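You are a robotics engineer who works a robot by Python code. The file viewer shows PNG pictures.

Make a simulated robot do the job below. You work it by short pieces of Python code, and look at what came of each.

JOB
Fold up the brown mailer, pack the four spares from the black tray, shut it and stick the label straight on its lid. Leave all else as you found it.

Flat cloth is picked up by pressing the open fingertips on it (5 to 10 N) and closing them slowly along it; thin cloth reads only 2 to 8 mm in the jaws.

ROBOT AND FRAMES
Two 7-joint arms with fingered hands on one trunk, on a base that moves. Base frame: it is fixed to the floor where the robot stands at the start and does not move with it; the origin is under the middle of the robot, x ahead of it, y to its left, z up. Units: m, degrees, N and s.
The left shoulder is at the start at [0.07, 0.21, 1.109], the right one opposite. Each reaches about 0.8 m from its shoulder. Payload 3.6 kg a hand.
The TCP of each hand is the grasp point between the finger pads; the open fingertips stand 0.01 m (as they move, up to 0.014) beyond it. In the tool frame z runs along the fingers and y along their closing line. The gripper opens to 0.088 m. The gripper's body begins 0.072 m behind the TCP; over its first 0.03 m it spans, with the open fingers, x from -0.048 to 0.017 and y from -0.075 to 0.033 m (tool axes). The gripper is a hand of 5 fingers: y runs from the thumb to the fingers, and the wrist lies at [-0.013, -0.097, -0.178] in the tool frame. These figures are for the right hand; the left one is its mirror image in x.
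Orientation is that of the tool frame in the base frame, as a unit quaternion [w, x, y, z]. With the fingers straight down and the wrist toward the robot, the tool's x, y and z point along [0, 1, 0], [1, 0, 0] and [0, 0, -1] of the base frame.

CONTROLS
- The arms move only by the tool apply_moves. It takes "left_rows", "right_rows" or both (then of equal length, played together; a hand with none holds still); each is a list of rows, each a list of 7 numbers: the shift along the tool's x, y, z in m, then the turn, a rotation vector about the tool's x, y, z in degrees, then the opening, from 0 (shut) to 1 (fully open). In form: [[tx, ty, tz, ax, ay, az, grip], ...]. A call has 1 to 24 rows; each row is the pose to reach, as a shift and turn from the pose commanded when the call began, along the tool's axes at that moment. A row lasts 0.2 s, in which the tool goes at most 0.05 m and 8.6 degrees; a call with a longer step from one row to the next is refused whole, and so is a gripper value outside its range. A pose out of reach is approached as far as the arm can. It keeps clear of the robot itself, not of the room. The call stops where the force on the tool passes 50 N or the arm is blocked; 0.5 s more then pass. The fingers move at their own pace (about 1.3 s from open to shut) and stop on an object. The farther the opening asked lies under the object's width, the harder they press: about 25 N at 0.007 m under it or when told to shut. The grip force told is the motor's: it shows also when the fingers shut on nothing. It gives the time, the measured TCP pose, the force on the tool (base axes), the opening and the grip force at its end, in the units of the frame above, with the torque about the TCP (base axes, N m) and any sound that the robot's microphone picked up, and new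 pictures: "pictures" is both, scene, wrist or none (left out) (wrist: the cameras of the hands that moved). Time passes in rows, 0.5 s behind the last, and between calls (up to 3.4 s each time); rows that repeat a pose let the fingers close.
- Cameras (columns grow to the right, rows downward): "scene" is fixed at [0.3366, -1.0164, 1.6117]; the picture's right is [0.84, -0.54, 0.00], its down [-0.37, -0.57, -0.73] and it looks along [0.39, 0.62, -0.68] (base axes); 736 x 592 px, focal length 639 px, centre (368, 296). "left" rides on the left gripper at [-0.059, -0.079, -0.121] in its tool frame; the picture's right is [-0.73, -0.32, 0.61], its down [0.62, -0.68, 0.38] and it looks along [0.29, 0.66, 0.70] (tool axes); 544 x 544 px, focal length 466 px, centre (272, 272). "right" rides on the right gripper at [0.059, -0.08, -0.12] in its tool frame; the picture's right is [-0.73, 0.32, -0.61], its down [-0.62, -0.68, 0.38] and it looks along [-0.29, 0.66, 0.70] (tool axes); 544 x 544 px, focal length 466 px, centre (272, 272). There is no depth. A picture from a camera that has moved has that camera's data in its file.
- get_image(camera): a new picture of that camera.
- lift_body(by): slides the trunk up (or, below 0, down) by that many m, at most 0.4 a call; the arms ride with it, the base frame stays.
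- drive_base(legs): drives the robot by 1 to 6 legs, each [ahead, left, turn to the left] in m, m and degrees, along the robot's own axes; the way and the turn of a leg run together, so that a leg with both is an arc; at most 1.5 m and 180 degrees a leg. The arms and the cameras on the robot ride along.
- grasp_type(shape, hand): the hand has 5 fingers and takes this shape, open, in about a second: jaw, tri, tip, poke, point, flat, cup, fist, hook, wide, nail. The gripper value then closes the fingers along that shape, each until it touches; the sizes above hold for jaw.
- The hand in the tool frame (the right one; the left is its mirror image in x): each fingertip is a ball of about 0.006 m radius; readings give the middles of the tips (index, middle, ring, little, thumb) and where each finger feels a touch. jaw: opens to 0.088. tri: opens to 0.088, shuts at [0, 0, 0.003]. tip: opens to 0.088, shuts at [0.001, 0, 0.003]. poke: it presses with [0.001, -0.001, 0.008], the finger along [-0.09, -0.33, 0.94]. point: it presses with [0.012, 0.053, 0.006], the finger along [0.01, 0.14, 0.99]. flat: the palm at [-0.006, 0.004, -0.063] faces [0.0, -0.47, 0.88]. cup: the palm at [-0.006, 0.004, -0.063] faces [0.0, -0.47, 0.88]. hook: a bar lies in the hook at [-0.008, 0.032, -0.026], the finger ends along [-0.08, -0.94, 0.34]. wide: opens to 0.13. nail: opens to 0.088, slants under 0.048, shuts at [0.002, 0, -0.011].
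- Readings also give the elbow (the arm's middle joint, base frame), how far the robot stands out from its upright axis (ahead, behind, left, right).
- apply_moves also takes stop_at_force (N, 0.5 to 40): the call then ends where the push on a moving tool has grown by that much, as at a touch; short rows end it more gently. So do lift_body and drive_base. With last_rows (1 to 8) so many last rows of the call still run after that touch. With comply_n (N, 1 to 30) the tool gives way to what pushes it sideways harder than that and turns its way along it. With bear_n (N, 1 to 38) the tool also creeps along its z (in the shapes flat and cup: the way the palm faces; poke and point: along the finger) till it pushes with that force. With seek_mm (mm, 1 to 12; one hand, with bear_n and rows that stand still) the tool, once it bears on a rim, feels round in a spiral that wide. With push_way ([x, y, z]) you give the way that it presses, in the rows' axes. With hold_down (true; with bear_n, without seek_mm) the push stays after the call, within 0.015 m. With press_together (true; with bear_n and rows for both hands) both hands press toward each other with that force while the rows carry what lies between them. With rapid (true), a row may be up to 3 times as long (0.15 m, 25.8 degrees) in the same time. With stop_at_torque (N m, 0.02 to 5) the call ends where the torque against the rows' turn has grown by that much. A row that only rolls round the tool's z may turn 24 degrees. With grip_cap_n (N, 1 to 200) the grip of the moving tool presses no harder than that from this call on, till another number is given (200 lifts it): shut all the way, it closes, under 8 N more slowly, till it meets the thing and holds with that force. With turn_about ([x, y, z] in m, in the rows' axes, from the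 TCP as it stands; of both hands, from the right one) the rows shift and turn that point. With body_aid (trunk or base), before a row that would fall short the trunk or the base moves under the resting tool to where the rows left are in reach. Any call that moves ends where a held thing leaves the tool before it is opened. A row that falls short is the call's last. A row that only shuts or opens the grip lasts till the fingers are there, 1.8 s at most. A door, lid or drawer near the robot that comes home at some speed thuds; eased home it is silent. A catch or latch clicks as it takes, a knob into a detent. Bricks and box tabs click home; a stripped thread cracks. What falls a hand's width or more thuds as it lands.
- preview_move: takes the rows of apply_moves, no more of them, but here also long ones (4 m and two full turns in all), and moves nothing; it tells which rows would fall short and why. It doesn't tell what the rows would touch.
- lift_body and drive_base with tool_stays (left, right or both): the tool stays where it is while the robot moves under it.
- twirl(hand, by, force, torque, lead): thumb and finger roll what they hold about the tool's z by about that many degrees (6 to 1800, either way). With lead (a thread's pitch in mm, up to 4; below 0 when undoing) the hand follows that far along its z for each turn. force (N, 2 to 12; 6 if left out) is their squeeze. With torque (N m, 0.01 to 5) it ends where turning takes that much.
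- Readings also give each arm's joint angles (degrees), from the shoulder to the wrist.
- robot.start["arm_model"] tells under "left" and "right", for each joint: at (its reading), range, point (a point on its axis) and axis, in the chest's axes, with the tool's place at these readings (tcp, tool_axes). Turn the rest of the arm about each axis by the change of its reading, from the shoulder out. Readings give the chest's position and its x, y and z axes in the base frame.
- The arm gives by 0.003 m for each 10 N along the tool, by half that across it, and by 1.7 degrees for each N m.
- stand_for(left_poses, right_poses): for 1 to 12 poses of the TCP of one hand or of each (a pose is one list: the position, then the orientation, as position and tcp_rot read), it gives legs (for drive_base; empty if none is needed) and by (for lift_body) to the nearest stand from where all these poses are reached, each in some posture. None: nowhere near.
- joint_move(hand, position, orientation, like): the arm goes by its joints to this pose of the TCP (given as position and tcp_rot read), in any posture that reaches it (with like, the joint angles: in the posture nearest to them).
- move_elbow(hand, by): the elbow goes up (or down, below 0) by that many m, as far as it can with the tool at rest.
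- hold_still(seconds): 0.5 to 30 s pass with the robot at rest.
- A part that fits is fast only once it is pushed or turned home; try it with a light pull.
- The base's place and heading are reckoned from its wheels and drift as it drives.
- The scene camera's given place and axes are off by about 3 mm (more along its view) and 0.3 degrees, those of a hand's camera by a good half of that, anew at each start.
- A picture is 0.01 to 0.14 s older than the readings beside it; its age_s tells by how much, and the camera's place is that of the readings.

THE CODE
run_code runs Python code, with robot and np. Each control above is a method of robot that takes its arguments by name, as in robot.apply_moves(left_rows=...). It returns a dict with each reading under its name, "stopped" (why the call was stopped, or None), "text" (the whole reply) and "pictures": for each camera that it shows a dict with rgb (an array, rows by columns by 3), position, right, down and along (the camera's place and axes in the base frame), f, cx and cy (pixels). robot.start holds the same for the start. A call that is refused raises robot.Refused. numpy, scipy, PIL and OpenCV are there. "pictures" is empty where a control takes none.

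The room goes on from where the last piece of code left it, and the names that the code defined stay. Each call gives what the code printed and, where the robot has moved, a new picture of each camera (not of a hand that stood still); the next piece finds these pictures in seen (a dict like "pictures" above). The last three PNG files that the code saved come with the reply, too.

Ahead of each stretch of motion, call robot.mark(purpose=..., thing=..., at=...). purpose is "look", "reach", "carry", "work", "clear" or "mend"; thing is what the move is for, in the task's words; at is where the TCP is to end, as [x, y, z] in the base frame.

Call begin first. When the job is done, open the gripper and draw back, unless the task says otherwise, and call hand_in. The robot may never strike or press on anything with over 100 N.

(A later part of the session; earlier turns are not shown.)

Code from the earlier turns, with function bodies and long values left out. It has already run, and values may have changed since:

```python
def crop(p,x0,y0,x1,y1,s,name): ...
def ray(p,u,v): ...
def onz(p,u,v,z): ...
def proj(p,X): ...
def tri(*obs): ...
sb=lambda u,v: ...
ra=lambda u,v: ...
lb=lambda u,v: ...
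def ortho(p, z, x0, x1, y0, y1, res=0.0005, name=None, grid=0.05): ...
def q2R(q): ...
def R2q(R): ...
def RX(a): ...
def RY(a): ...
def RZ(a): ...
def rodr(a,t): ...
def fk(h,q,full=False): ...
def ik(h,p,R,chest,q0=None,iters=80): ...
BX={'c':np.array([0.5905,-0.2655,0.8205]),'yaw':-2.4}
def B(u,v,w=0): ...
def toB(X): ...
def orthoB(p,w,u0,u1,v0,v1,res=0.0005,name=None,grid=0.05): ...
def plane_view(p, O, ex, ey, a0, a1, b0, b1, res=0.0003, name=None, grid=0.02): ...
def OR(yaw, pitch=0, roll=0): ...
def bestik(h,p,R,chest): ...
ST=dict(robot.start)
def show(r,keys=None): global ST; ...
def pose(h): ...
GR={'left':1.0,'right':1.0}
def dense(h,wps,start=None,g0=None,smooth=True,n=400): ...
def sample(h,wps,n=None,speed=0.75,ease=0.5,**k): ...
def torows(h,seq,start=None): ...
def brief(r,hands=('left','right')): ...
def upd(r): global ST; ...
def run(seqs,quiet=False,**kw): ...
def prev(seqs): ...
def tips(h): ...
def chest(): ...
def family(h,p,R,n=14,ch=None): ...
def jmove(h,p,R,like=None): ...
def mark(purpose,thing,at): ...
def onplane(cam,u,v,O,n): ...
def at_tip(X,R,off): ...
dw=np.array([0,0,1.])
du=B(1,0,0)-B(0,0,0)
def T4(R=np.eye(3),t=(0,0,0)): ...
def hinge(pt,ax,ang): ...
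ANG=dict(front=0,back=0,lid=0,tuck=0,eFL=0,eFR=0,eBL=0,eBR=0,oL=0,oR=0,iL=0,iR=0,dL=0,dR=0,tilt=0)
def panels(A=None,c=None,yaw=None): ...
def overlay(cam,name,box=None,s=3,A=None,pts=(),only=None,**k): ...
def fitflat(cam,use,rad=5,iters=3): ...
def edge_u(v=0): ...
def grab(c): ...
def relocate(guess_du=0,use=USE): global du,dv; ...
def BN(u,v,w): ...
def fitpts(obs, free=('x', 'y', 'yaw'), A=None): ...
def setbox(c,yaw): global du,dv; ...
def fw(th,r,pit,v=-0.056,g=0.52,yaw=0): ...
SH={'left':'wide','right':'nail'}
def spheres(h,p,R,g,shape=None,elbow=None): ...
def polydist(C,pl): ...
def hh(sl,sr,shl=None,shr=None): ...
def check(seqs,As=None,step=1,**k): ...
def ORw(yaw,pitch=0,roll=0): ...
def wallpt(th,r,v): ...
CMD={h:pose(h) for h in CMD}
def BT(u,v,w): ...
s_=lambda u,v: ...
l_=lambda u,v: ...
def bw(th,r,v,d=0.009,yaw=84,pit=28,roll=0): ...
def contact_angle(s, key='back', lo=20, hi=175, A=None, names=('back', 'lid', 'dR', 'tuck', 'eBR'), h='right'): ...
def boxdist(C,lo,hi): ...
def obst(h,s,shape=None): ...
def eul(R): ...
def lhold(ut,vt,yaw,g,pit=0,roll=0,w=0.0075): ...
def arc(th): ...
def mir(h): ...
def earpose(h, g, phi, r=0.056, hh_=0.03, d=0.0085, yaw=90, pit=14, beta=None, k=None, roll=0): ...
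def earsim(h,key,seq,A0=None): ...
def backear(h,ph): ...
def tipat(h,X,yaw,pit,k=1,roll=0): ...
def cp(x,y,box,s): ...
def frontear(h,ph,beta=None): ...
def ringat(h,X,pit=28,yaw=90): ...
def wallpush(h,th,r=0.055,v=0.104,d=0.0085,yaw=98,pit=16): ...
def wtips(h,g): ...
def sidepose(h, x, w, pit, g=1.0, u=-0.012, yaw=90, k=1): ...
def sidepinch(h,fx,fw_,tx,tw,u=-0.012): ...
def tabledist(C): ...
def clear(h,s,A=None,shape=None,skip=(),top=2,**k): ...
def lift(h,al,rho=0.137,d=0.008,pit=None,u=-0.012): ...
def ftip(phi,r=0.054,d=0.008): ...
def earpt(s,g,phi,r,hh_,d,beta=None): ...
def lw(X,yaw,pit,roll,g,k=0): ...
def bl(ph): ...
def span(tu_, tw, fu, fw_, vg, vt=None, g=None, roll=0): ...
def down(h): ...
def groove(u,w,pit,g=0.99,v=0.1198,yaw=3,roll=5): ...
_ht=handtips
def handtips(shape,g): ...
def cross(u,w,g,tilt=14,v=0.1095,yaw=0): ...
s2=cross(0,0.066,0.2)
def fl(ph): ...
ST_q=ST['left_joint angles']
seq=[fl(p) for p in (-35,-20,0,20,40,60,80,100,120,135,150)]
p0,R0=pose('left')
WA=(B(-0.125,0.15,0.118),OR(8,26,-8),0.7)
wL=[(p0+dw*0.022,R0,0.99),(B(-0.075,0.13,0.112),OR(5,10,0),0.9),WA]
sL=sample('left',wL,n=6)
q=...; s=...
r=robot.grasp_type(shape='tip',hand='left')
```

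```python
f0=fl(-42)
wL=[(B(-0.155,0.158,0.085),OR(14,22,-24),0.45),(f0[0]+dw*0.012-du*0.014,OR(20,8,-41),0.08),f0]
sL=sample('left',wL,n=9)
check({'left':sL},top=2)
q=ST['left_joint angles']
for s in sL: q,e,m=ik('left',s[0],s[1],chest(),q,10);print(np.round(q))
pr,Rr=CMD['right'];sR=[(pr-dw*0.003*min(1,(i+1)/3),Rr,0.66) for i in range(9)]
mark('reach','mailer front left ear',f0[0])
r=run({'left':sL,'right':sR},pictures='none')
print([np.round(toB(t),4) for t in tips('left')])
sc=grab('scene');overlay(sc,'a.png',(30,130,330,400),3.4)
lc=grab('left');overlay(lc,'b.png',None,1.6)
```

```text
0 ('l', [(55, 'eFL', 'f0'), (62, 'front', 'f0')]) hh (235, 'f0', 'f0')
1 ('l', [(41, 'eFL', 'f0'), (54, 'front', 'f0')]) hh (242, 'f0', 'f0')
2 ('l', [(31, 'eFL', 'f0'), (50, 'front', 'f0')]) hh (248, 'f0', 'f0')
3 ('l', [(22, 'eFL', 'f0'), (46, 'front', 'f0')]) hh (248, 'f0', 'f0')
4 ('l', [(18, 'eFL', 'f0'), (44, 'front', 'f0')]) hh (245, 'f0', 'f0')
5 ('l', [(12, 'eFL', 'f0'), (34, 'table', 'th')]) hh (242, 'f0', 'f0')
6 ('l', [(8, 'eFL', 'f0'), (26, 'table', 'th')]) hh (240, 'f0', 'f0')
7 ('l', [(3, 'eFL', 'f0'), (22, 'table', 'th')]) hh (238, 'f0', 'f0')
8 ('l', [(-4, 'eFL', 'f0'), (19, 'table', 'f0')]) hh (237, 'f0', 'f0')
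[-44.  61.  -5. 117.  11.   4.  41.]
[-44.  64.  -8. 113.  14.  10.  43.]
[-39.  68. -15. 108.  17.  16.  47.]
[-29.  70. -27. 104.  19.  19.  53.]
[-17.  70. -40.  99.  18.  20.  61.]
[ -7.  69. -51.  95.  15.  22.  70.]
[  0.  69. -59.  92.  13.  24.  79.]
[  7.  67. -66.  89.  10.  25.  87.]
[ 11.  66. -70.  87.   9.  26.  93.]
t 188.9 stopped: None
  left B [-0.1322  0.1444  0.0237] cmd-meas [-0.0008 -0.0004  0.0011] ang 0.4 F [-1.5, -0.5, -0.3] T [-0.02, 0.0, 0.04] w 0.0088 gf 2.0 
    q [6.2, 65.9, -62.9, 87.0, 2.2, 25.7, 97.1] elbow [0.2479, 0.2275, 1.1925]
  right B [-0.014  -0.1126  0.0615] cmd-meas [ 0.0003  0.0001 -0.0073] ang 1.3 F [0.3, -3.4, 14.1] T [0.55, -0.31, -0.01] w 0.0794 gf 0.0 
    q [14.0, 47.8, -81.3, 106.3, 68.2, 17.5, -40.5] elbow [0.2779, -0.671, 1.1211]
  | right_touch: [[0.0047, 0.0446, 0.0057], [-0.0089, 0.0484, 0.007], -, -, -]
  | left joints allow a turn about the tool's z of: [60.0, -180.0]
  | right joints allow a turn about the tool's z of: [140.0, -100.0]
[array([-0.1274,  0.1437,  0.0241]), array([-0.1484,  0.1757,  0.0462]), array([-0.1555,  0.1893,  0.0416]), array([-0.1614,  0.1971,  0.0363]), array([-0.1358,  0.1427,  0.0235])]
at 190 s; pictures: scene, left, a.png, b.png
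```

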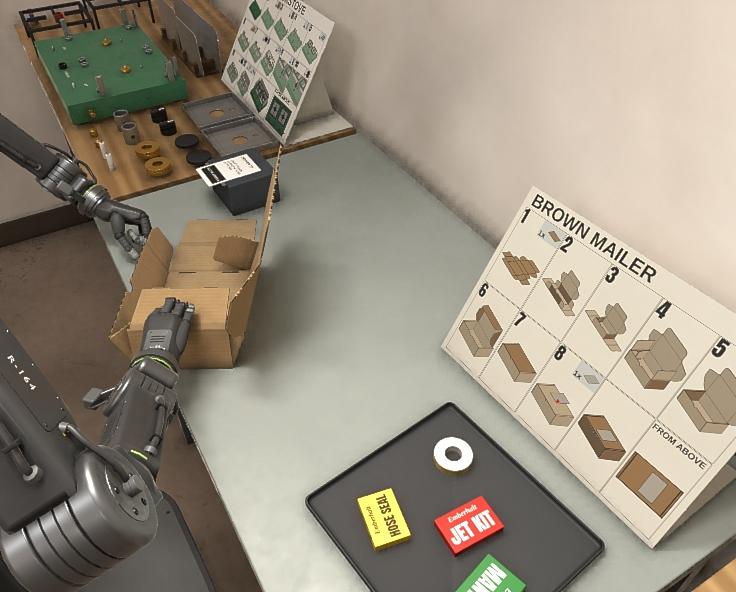

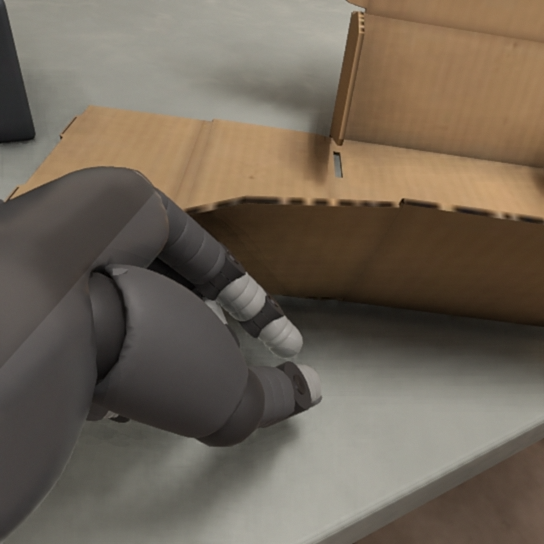

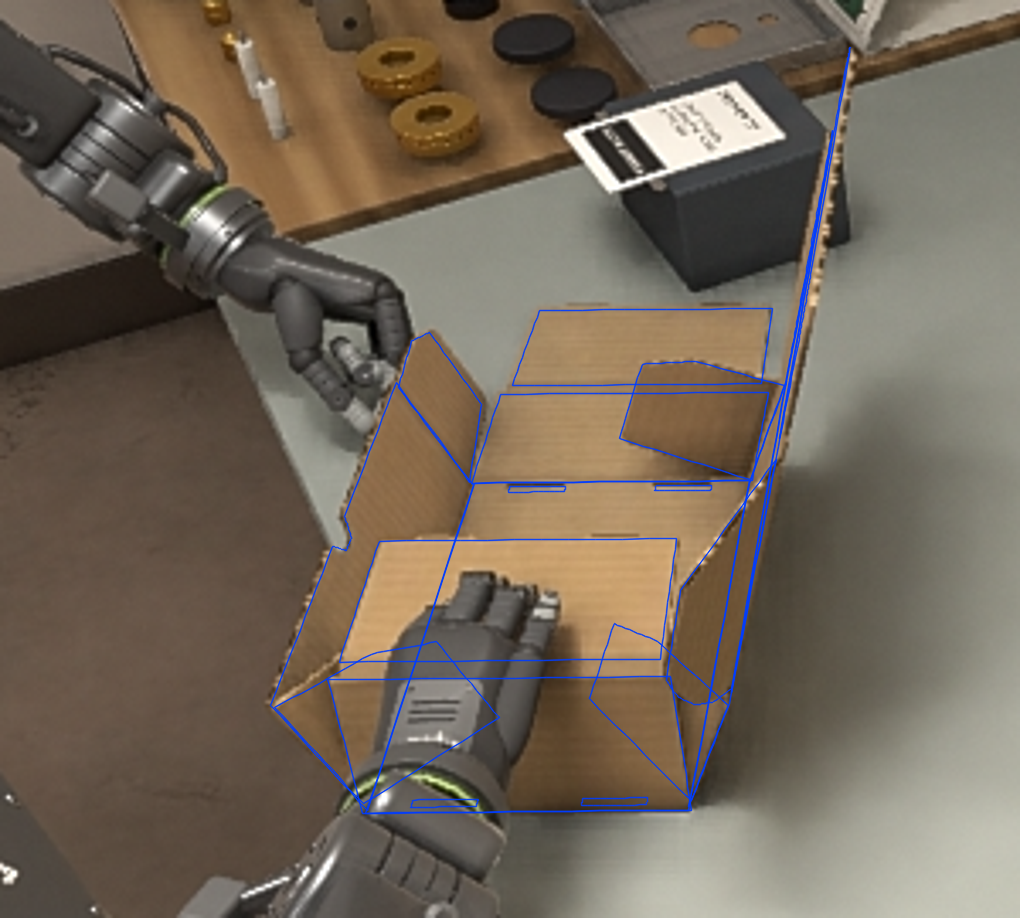

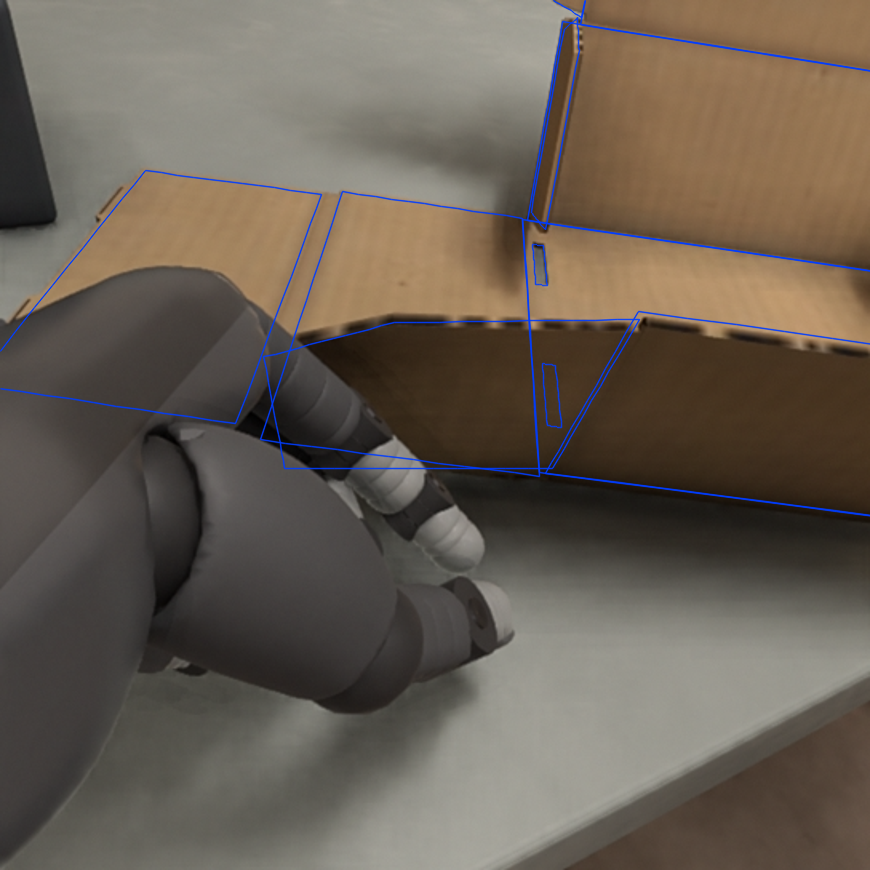

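```python
wL=[fl(p) for p in (-20,5,30,55,80,102,120,135,149)]
sL=sample('left',wL,n=11,ease=0.35)
mark('work','mailer front left ear',wL[-1][0])
r=run({'left':sL},pictures='none');print(ST['right_ft_force'])
print([np.round(toB(t),4) for t in tips('left')])
sc=grab('scene');overlay(sc,'a.png',(80,130,330,400),4,A={'eFL':148})
lc=grab('left');overlay(lc,'b.png',None,1.6,A={'eFL':148})
```

```text
t 192.5 stopped: None
  left B [-0.0421  0.0752  0.0403] cmd-meas [-0.0015 -0.0006 -0.0006] ang 0.2 F [0.4, 0.8, 1.6] T [0.0, 0.0, 0.0] w 0.0053 gf 0.0 
    q [39.0, 50.2, -88.2, 75.5, -25.4, 41.9, 121.6] elbow [0.3605, 0.1744, 1.1699]
  | left_touch: [-, -, -, -, [-0.0027, -0.0119, 0.0097]]
  | right_touch: [[0.0048, 0.0447, 0.0059], [-0.0096, 0.0482, 0.0082], -, -, -]
  | left joints allow a turn about the tool's z of: [40.0, -50.0]
[-0.6, -0.4, 13.8]
[array([-0.0331,  0.0698,  0.0389]), array([-0.0403,  0.1108,  0.0591]), array([-0.0417,  0.1254,  0.0529]), array([-0.0415,  0.1355,  0.0477]), array([-0.0505,  0.0749,  0.0387])]
at 193 s; pictures: scene, left, a.png, b.png
```

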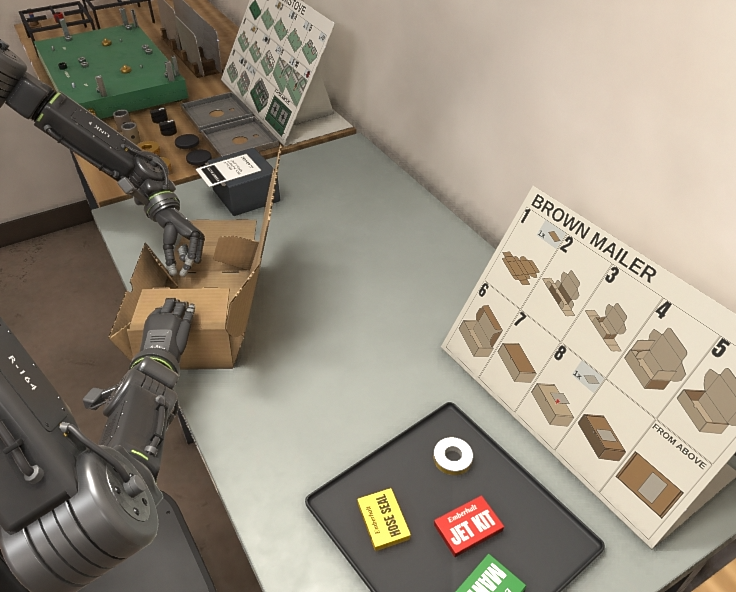

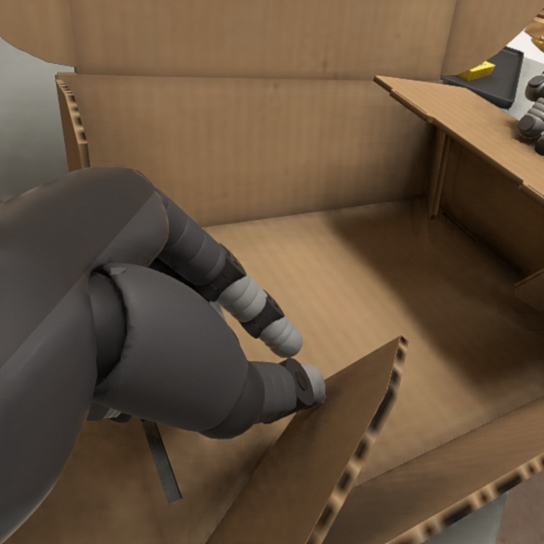

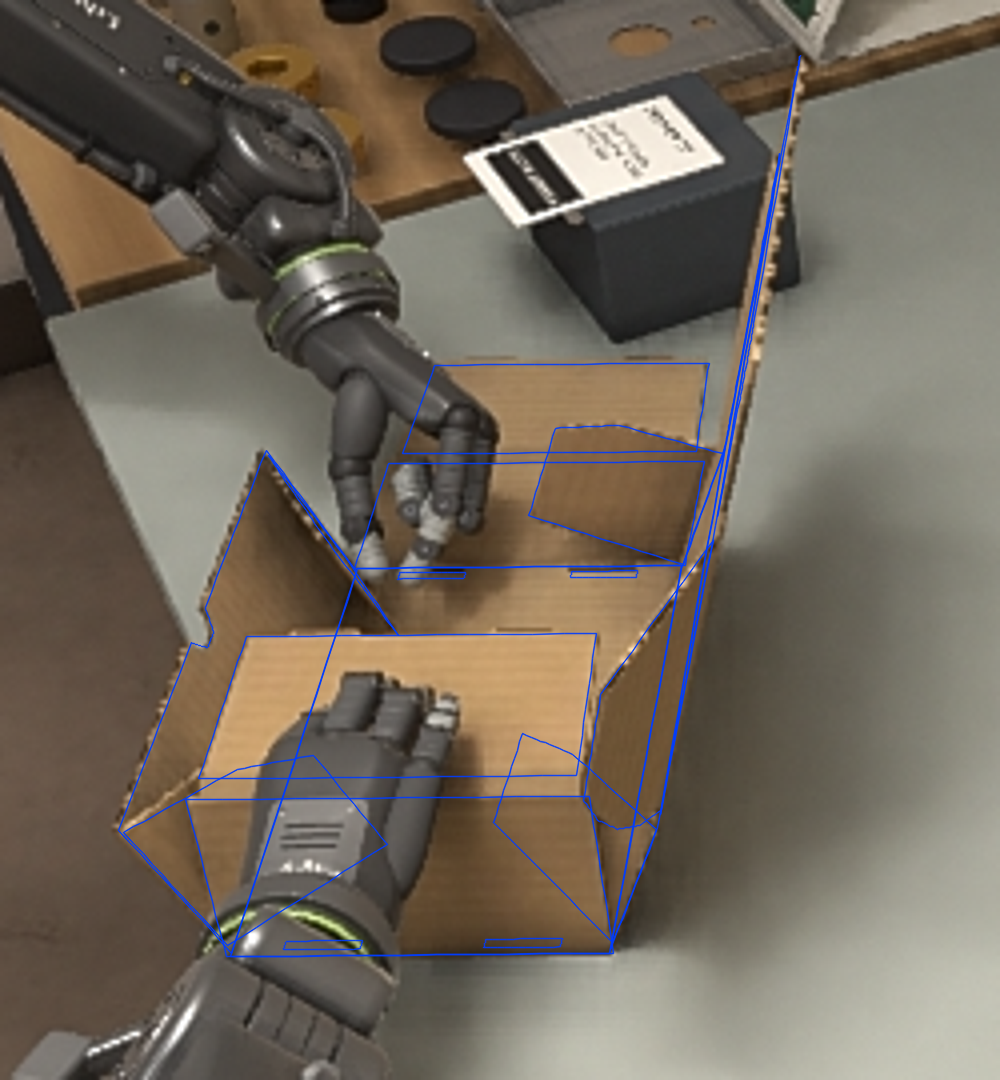

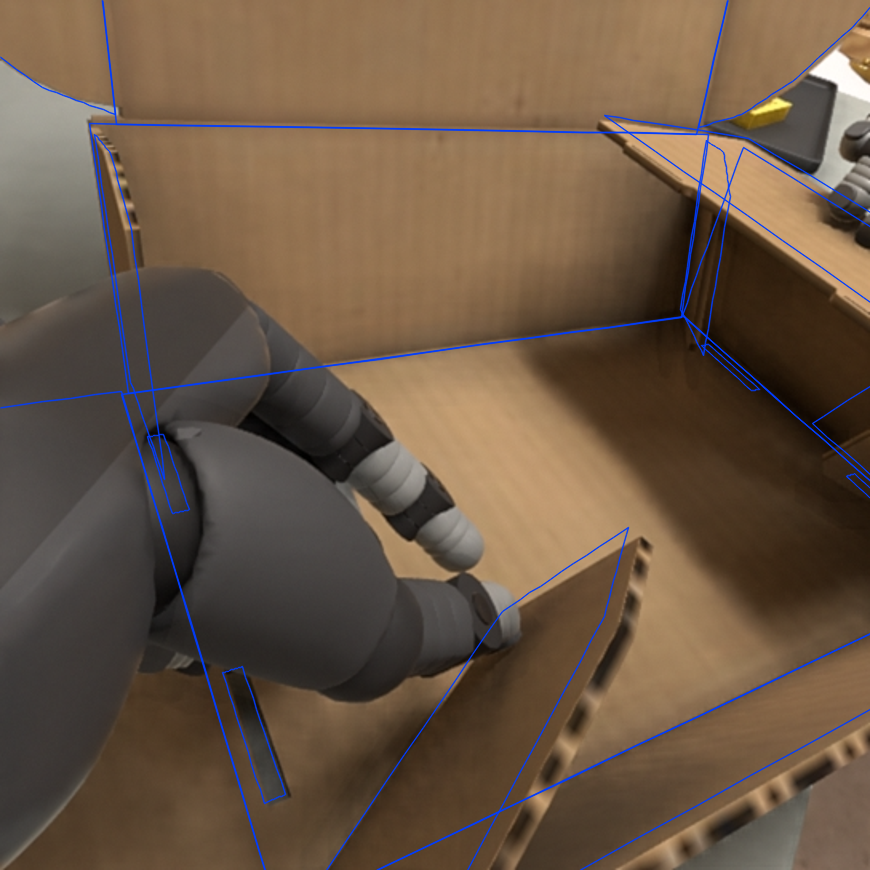

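```python
ANG.update(eFL=80,eBR=132,eFR=122)
C0=cross(0.002,0.098,1.0,v=0.106,yaw=5)
wL=[fl(125),fl(97),(B(-0.03,0.148,0.065),OR(4,0,-56),0.3),(B(-0.012,0.135,0.102),OR(5,0,-68),0.75),C0]
sL=sample('left',wL,n=11)
check({'left':sL},top=3);print([obst('left',s) for s in sL]);prev({'left':sL})
mark('reach','mailer left ears (top edges)',C0[0])
r=run({'left':sL},pictures='none');print(ST['right_ft_force'])
print([np.round(toB(t),4) for t in tips('left')])
sc=grab('scene');overlay(sc,'a.png',(80,130,330,400),4)
lc=grab('left');overlay(lc,'b.png',None,1.8)
```

```text
0 ('l', [(-12, 'eFL', 'th'), (17, 'eBL', 'f1'), (26, 'front', 'th')]) hh (146, 'f0', 'f0')
1 ('l', [(-10, 'eFL', 'th'), (13, 'eBL', 'f0'), (31, 'front', 'th')]) hh (156, 'f0', 'f1')
2 ('l', [(-8, 'eFL', 'th'), (16, 'eBL', 'f0'), (30, 'front', 'th')]) hh (170, 'f0', 'f1')
3 ('l', [(-6, 'eFL', 'th'), (26, 'eBL', 'f0'), (33, 'front', 'th')]) hh (188, 'f0', 'f1')
4 ('l', [(11, 'eFL', 'f0'), (34, 'eBL', 'f0'), (46, 'front', 'th')]) hh (207, 'f0', 'f1')
5 ('l', [(11, 'eFL', 'th'), (30, 'eBL', 'f0'), (49, 'front', 'th')]) hh (207, 'th', 'f0')
6 ('l', [(9, 'eFL', 'th'), (23, 'eBL', 'f0'), (52, 'front', 'th')]) hh (202, 'th', 'f0')
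7 ('l', [(12, 'eFL', 'th'), (18, 'eBL', 'f0'), (53, 'front', 'th')]) hh (194, 'th', 'f0')
8 ('l', [(12, 'eFL', 'th'), (13, 'eBL', 'f0'), (52, 'front', 'th')]) hh (185, 'th', 'f0')
9 ('l', [(9, 'eBL', 'f0'), (13, 'eFL', 'th'), (52, 'front', 'th')]) hh (174, 'th', 'f0')
10 ('l', [(10, 'eBL', 'f0'), (13, 'eFL', 'th'), (51, 'dL', 'f0')]) hh (165, 'th', 'f0')
[(76, 'label', 'wrist'), (77, 'label', 'wrist'), (79, 'label', 'flange'), (73, 'label', 'palm'), (52, 'label', 'palm'), (50, 'label', 'palm'), (54, 'label', 'palm'), (58, 'label', 'palm'), (55, 'label', 'flange'), (50, 'label', 'wrist'), (46, 'label', 'wrist')]
every row is in reach
left fingertips at the last pose, as now bent (base frame): [[0.58, -0.102, 0.92], [0.59, -0.056, 0.923], [0.592, -0.046, 0.911], [0.594, -0.039, 0.902], [0.565, -0.091, 0.918]]
t 197.1 stopped: None
  left B [0.0027 0.1079 0.1002] cmd-meas [-0.0007  0.0004 -0.0017] ang 0.2 F [0.3, 0.1, -0.4] T [0.03, -0.03, -0.02] w 0.081 gf 0.1 
    q [36.3, 45.9, -79.5, 62.3, -8.1, 58.7, 128.4] elbow [0.3596, 0.1571, 1.1548]
  | right_touch: [[0.0048, 0.045, 0.0063], [-0.0095, 0.0478, 0.0065], -, -, -]
  | left joints allow a turn about the tool's z of: [20.0, -40.0]
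[-0.7, -1.6, 15.1]
[array([0.0503, 0.1108, 0.1003]), array([-0.0037,  0.1477,  0.1027]), array([-0.0079,  0.1578,  0.0913]), array([-0.0096,  0.1648,  0.0824]), array([-0.0448,  0.1024,  0.1   ])]
at 198 s; pictures: scene, left, a.png, b.png
```

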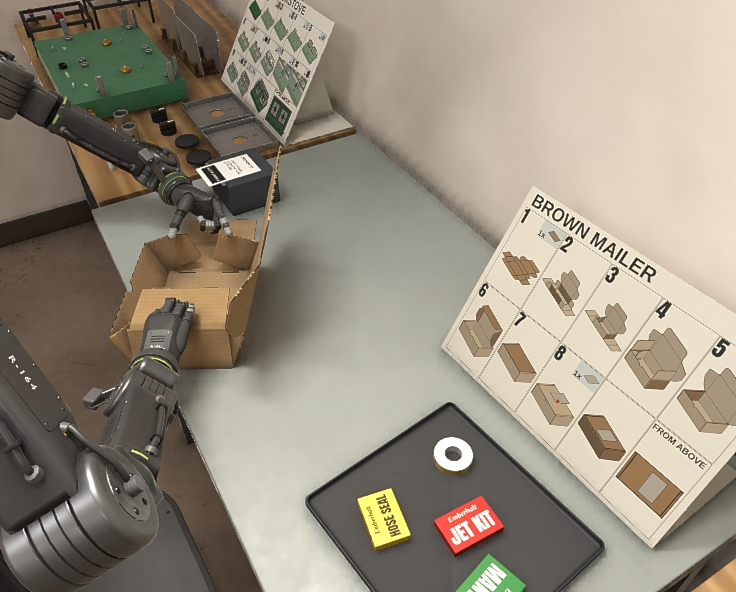

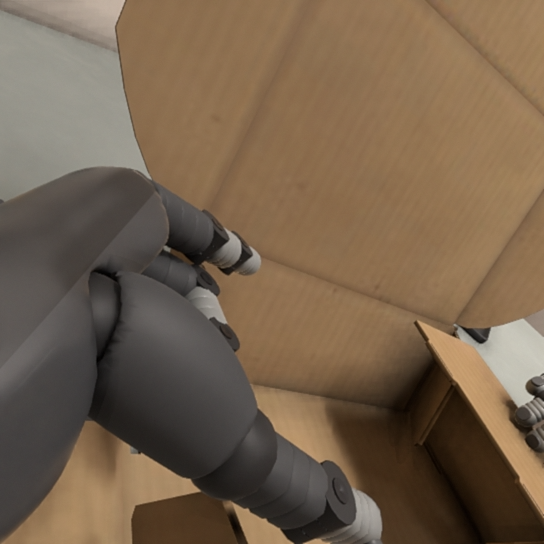

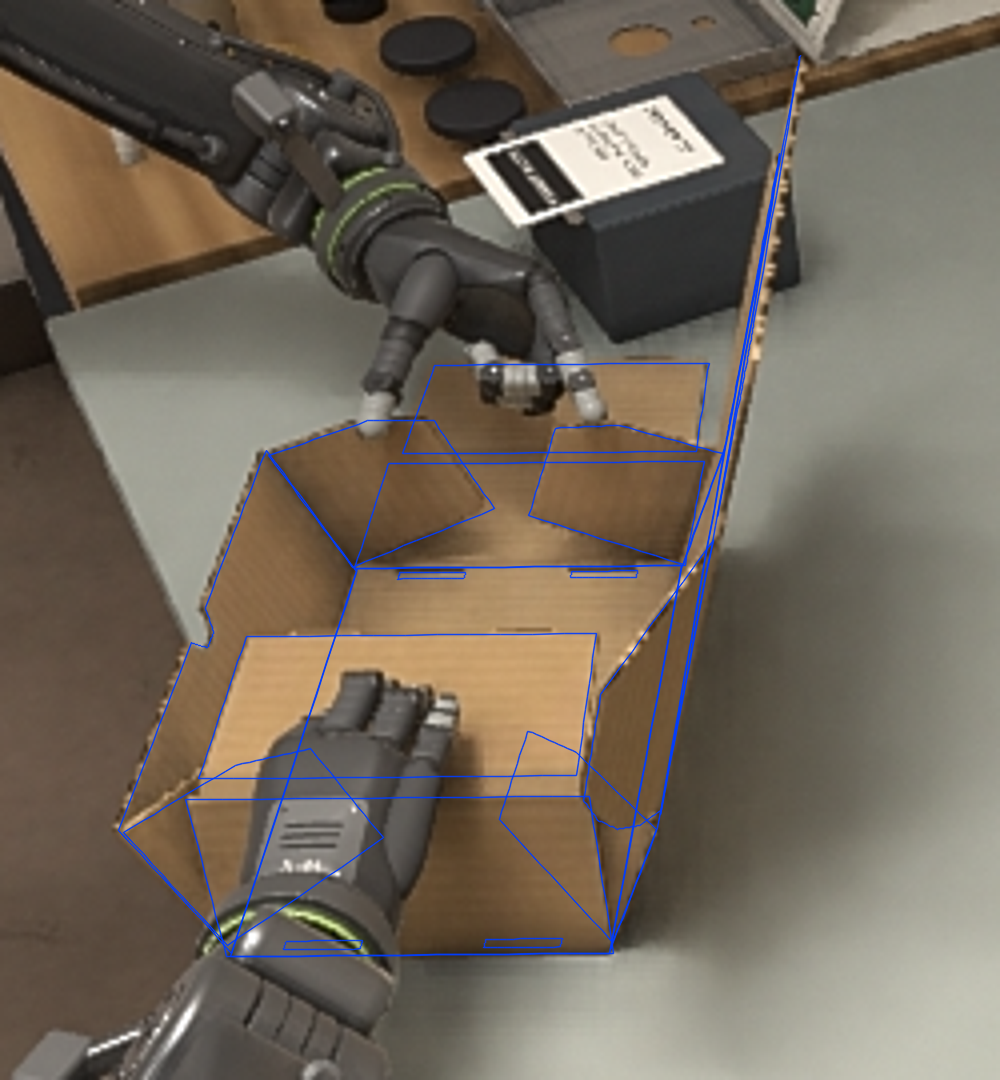

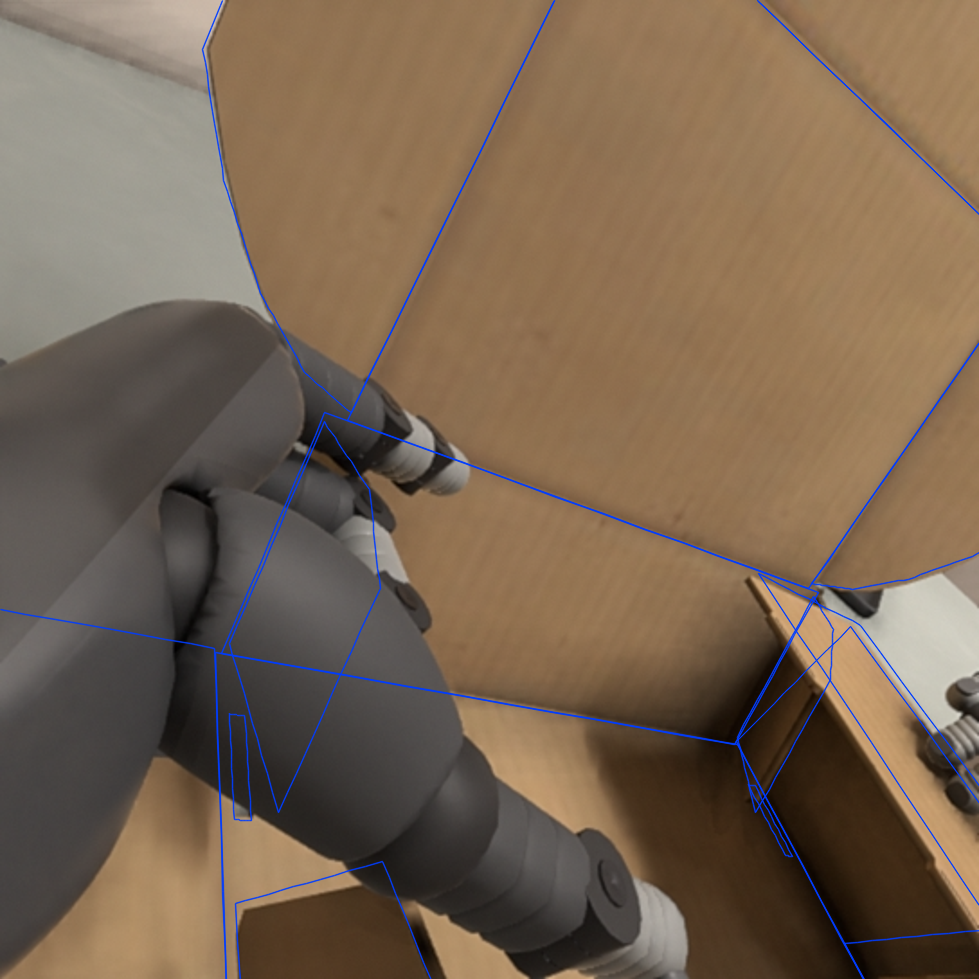

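```python
def cross(u,w,g,tilt=14,v=0.103,yaw=5,pit=3):
    R=OR(yaw,pit,-(90-tilt));return (at_tip(B(u,v,w),R,[0,0,0.002]),R,g)
wL=[cross(0.002,0.091,1.0),cross(0.002,0.0855,0.99),cross(0.002,0.083,0.97),cross(0.002,0.083,0.97),cross(0.002,0.083,0.97)]
wL=[(a,b,1.0) for a,b,_ in wL]
mark('work','mailer front and back walls (by the left ears)',wL[-1][0])
r=run({'left':wL},bear_n=7,push_way=down('left'),hold_down=True,pictures='none')
print([np.round(toB(t),4) for t in tips('left')])
sc=grab('scene');overlay(sc,'a.png',(110,180,300,340),5)
```

```text
t 199.5 stopped: None
  left B [0.0029 0.1043 0.0806] cmd-meas [-0.0002 -0.0001 -0.0007] ang 0.4 F [0.6, -0.3, 4.4] T [0.03, -0.2, 0.04] w 0.0823 gf 0.0 
    q [34.4, 41.6, -78.1, 55.0, -7.4, 62.7, 123.3] elbow [0.3618, 0.1365, 1.1352]
  | left_mean force: [0.43, 0.13, 6.02]
  | left_still pressing with: 7
  | left_touch: [[0.0014, 0.0451, -0.0116], -, -, -, [0.0049, -0.041, -0.0373]]
  | right_mean force: [-0.55, -1.33, 13.77]
  | right_touch: [[0.0049, 0.0453, 0.0061], [-0.0099, 0.0475, 0.007], -, -, -]
  | left joints allow a turn about the tool's z of: [10.0, -40.0]
[array([0.053 , 0.1066, 0.0849]), array([-0.0036,  0.1441,  0.0832]), array([-0.0072,  0.1543,  0.0717]), array([-0.0083,  0.1613,  0.0628]), array([-0.0465,  0.0988,  0.0758])]
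at 200 s; pictures: scene, left, a.png
```

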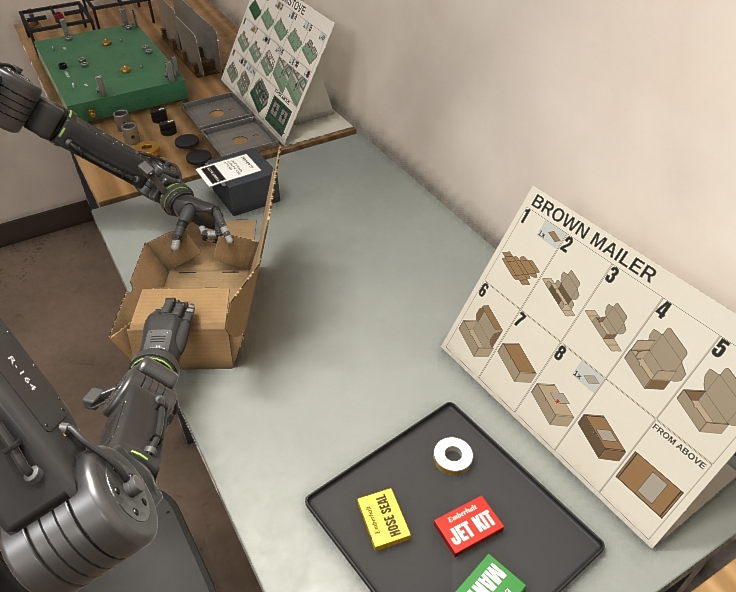

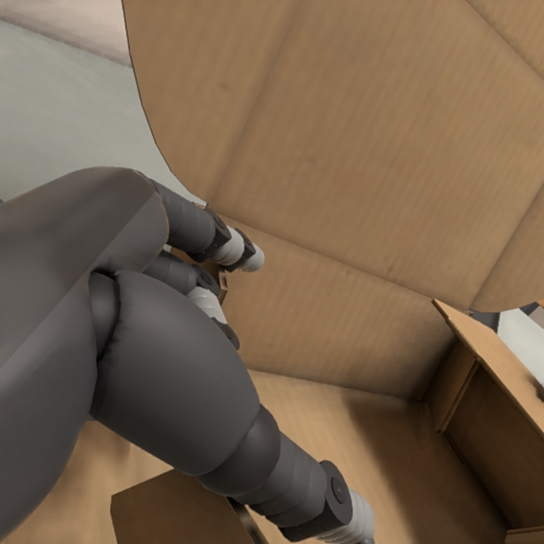

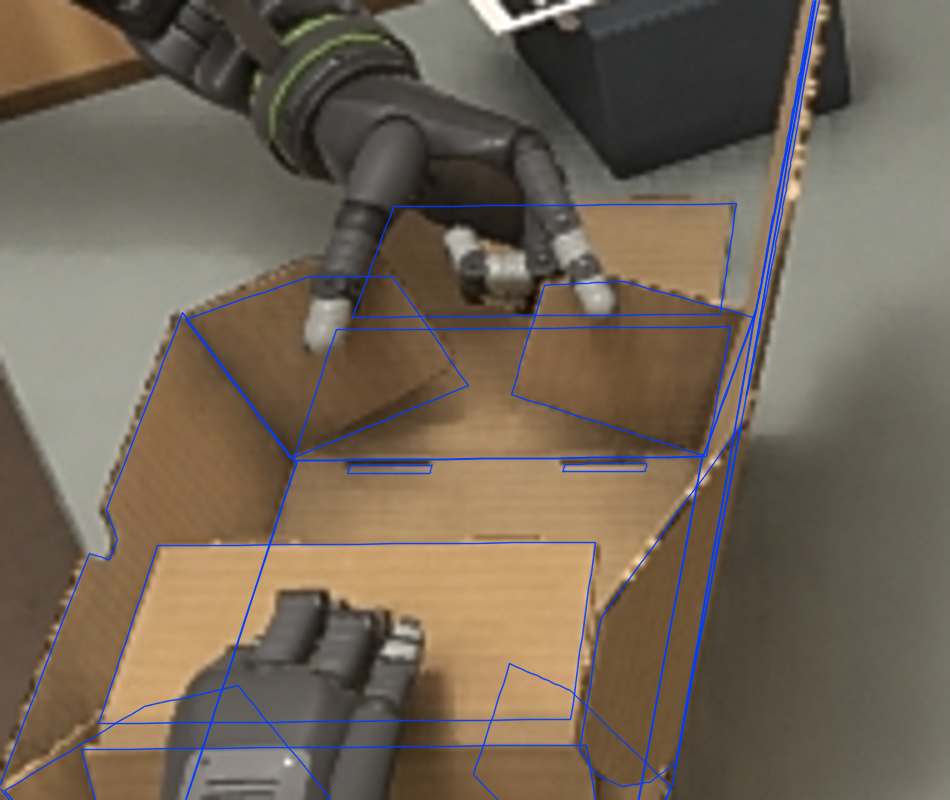

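```python
ANG.update(eFL=67)
wB=[sidepose('right',0.044,0.096,38,0.66,u=-0.015),sidepose('right',0.036,0.112,41,0.66,u=-0.017),sidepose('right',0.023,0.127,43,0.66,u=-0.018)]
sB=sample('right',wB,n=6,ease=0.4)
mark('mend','mailer right inner wall',wB[-1][0])
r=run({'right':sB},pictures='none');brief(r,('left',))
print([np.round(toB(t),4) for t in tips('right')]);print([np.round(toB(t),4) for t in tips('left')])
A={'oR':87,'iR':48,'eFR':97,'eBR':97}
sc=grab('scene');overlay(sc,'a.png',(80,130,330,400),4,A=A)
lc=grab('left');overlay(lc,'b.png',None,1.8,A=A)
```

```text
t 202.3 stopped: None
  right B [-0.0176 -0.1351  0.0966] cmd-meas [-0.0001  0.0007 -0.001 ] ang 0.3 F [-0.1, -1.0, 0.5] T [0.01, -0.03, -0.02] w 0.0796 gf 0.1 
    q [10.8, 53.9, -80.8, 113.4, 65.2, 23.5, -39.2] elbow [0.2604, -0.6933, 1.1386]
  | left_still pressing with: 7
  | left_touch: [[0.0029, 0.041, -0.0134], [0.0075, 0.0236, -0.0183], -, -, -]
  | right_touch: [-, [-0.0056, 0.0513, 0.0101], -, -, -]
  | right joints allow a turn about the tool's z of: [140.0, -100.0]
t 202.3 stopped: None
  left B [0.0026 0.1055 0.0786] cmd-meas [-0.0006 -0.0013  0.0013] ang 0.8 F [-2.5, 1.6, 6.4] T [-0.03, -0.26, 0.02] w 0.0841 gf 0.0 
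    q [34.2, 41.2, -77.9, 54.3, -7.4, 63.1, 122.8] elbow [0.365, 0.1388, 1.1361]
  | left_still pressing with: 7
  | left_touch: [[0.0029, 0.041, -0.0134], [0.0075, 0.0236, -0.0183], -, -, -]
  | right_touch: [-, [-0.0056, 0.0513, 0.0101], -, -, -]
  | right joints allow a turn about the tool's z of: [140.0, -100.0]
[array([-0.022 , -0.0984,  0.1276]), array([-0.0077, -0.0979,  0.1274]), array([ 0.0057, -0.0996,  0.13  ]), array([ 0.0192, -0.1108,  0.1397]), array([-0.018 , -0.1703,  0.0618])]
[array([0.0494, 0.1067, 0.0804]), array([-0.0034,  0.1453,  0.0812]), array([-0.0075,  0.1556,  0.0697]), array([-0.0086,  0.1626,  0.0609]), array([-0.0485,  0.1007,  0.0753])]
at 202 s; pictures: scene, right, left, a.png, b.png
```

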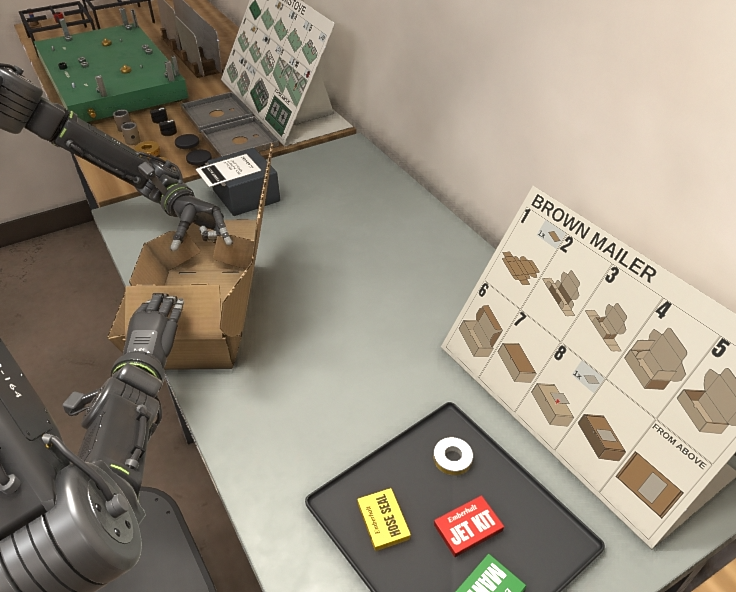

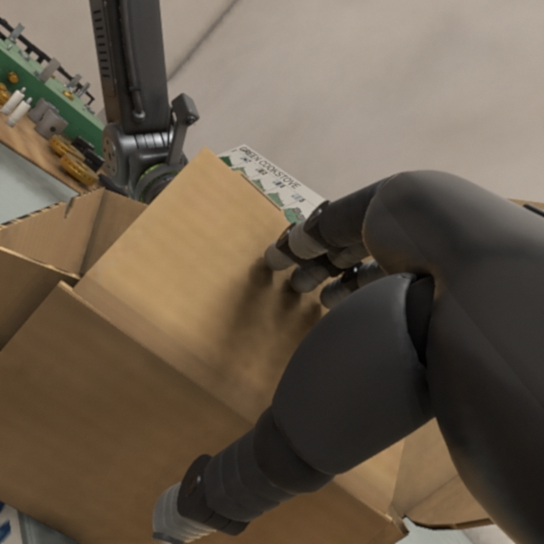

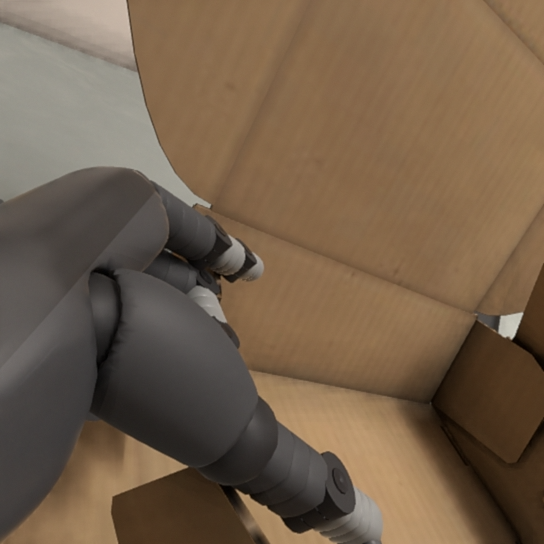

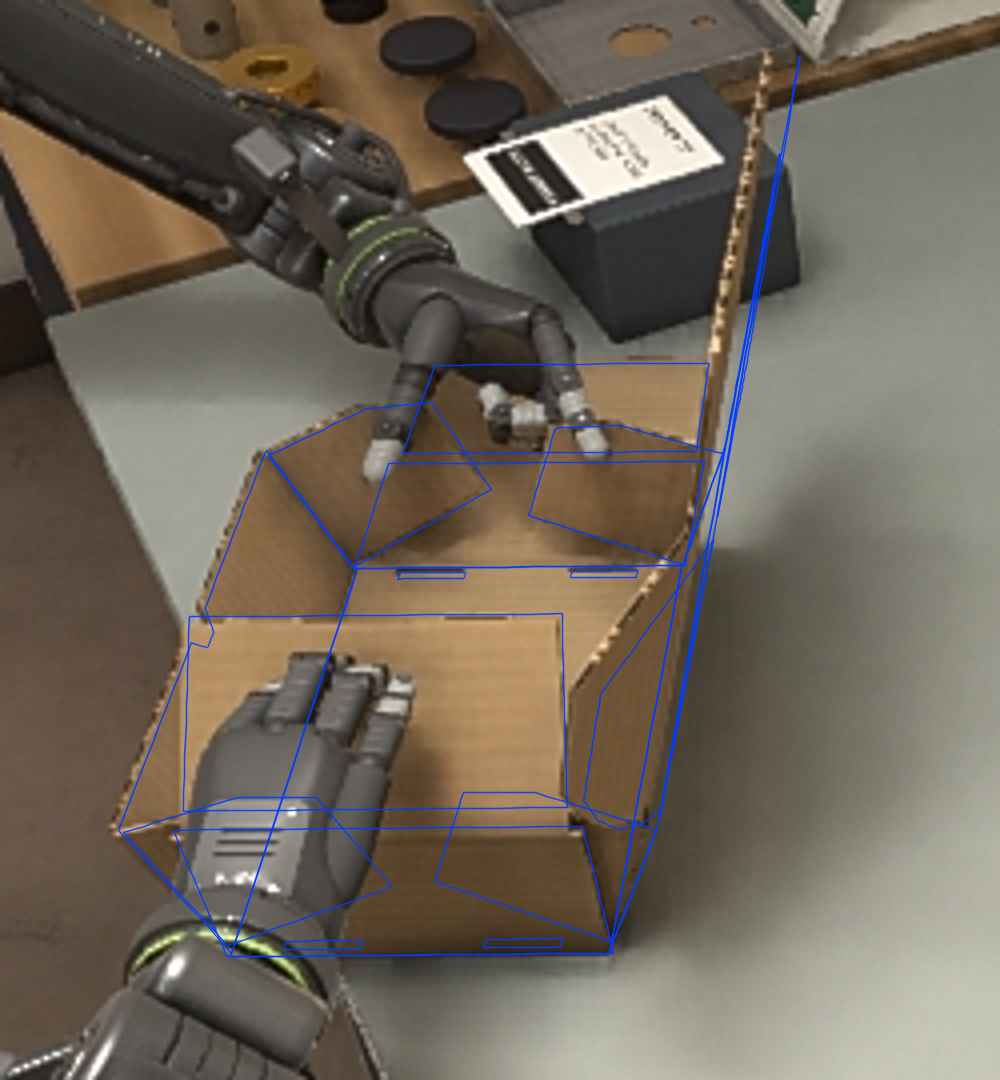

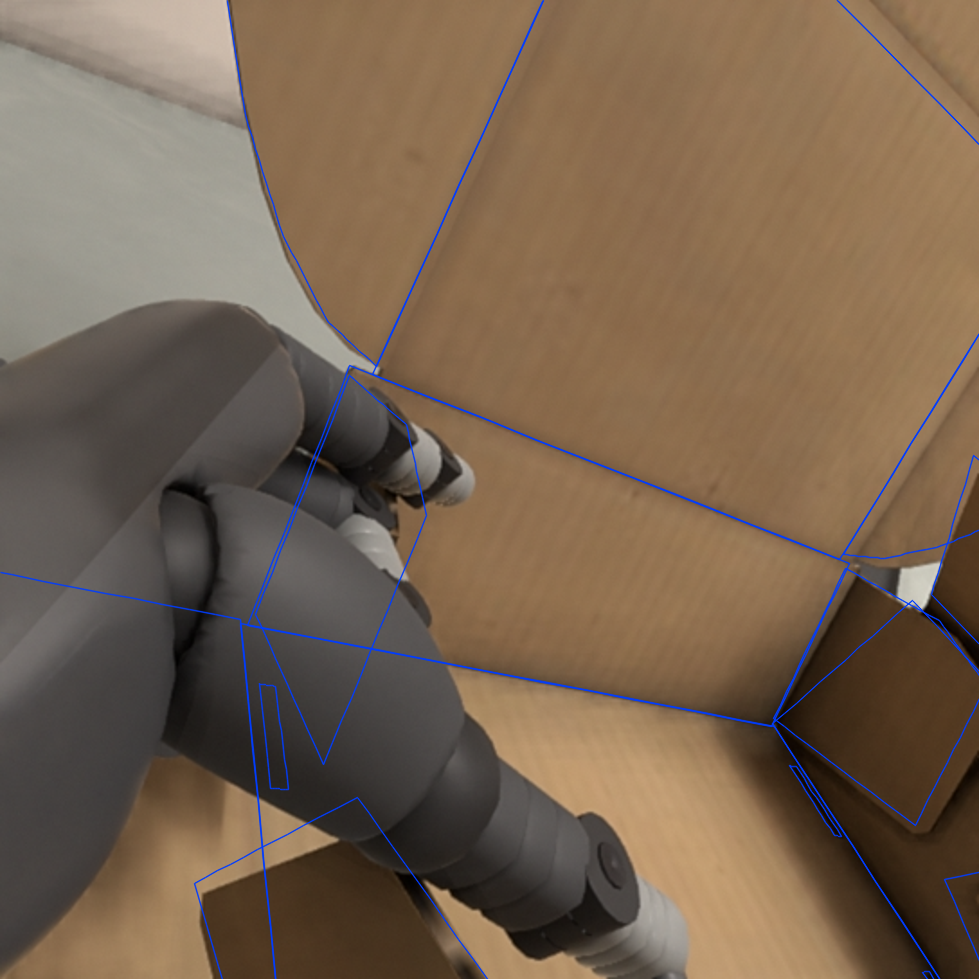

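```python
pl,Rl=pose('left');u0,v0,w0=toB(pl+Rl@np.array([0,0,0.002]));print(u0,v0,w0,toB(CMD['left'][0]))
wL=[]
for f in np.linspace(0,1,10)[1:]:
    wL.append(cross(0.002+0.003*f,w0-0.0025-0.0088*f-0.0068*f*f,1.0-0.85*f,tilt=14-5*min(1,2*f),v=v0+0.003*min(1,2*f),pit=3+2.5*min(1,3*f)-1.5*f))
print([obst('left',s) for s in wL[-1:]])
mark('work','mailer front and back walls (by the left ears)',wL[-1][0])
r=run({'left':wL},pictures='none');print(ST['right_ft_force'])
print([np.round(toB(t),4) for t in tips('left')])
A={'oR':87,'iR':48,'eFR':90,'eBR':90,'front':88,'back':88}
sc=grab('scene');overlay(sc,'a.png',(80,130,330,400),4,A=A)
lc=grab('left');overlay(lc,'b.png',None,1.8,A=A)
```

```text
0.002816720205658087 0.10361472837668782 0.07810515835292942 [0.0028 0.1041 0.0799]
[(29, 'label', 'wrist')]
t 204.9 stopped: None
  left B [0.0057 0.1127 0.0615] cmd-meas [-0.0029 -0.0031 -0.0012] ang 1.4 F [-0.9, 7.5, 26.8] T [0.73, -0.23, -0.08] w 0.0113 gf 5.1 
    q [35.0, 31.2, -77.7, 33.7, -6.4, 76.6, 122.4] elbow [0.384, 0.0903, 1.1156]
  | left_touch: [[-0.0003, 0.0167, -0.0164], -, -, -, [0.0013, -0.0314, -0.039]]
  | right_touch: [-, [-0.0056, 0.0503, 0.0097], -, -, -]
  | left joints allow a turn about the tool's z of: [0.0, -50.0]
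[-0.4, -0.9, 0.4]
[array([0.0059, 0.1122, 0.0649]), array([-0.0014,  0.1567,  0.0624]), array([-0.0035,  0.1645,  0.0495]), array([-0.0043,  0.1702,  0.0414]), array([-0.0011,  0.1108,  0.0673])]
at 205 s; pictures: scene, left, a.png, b.png
```

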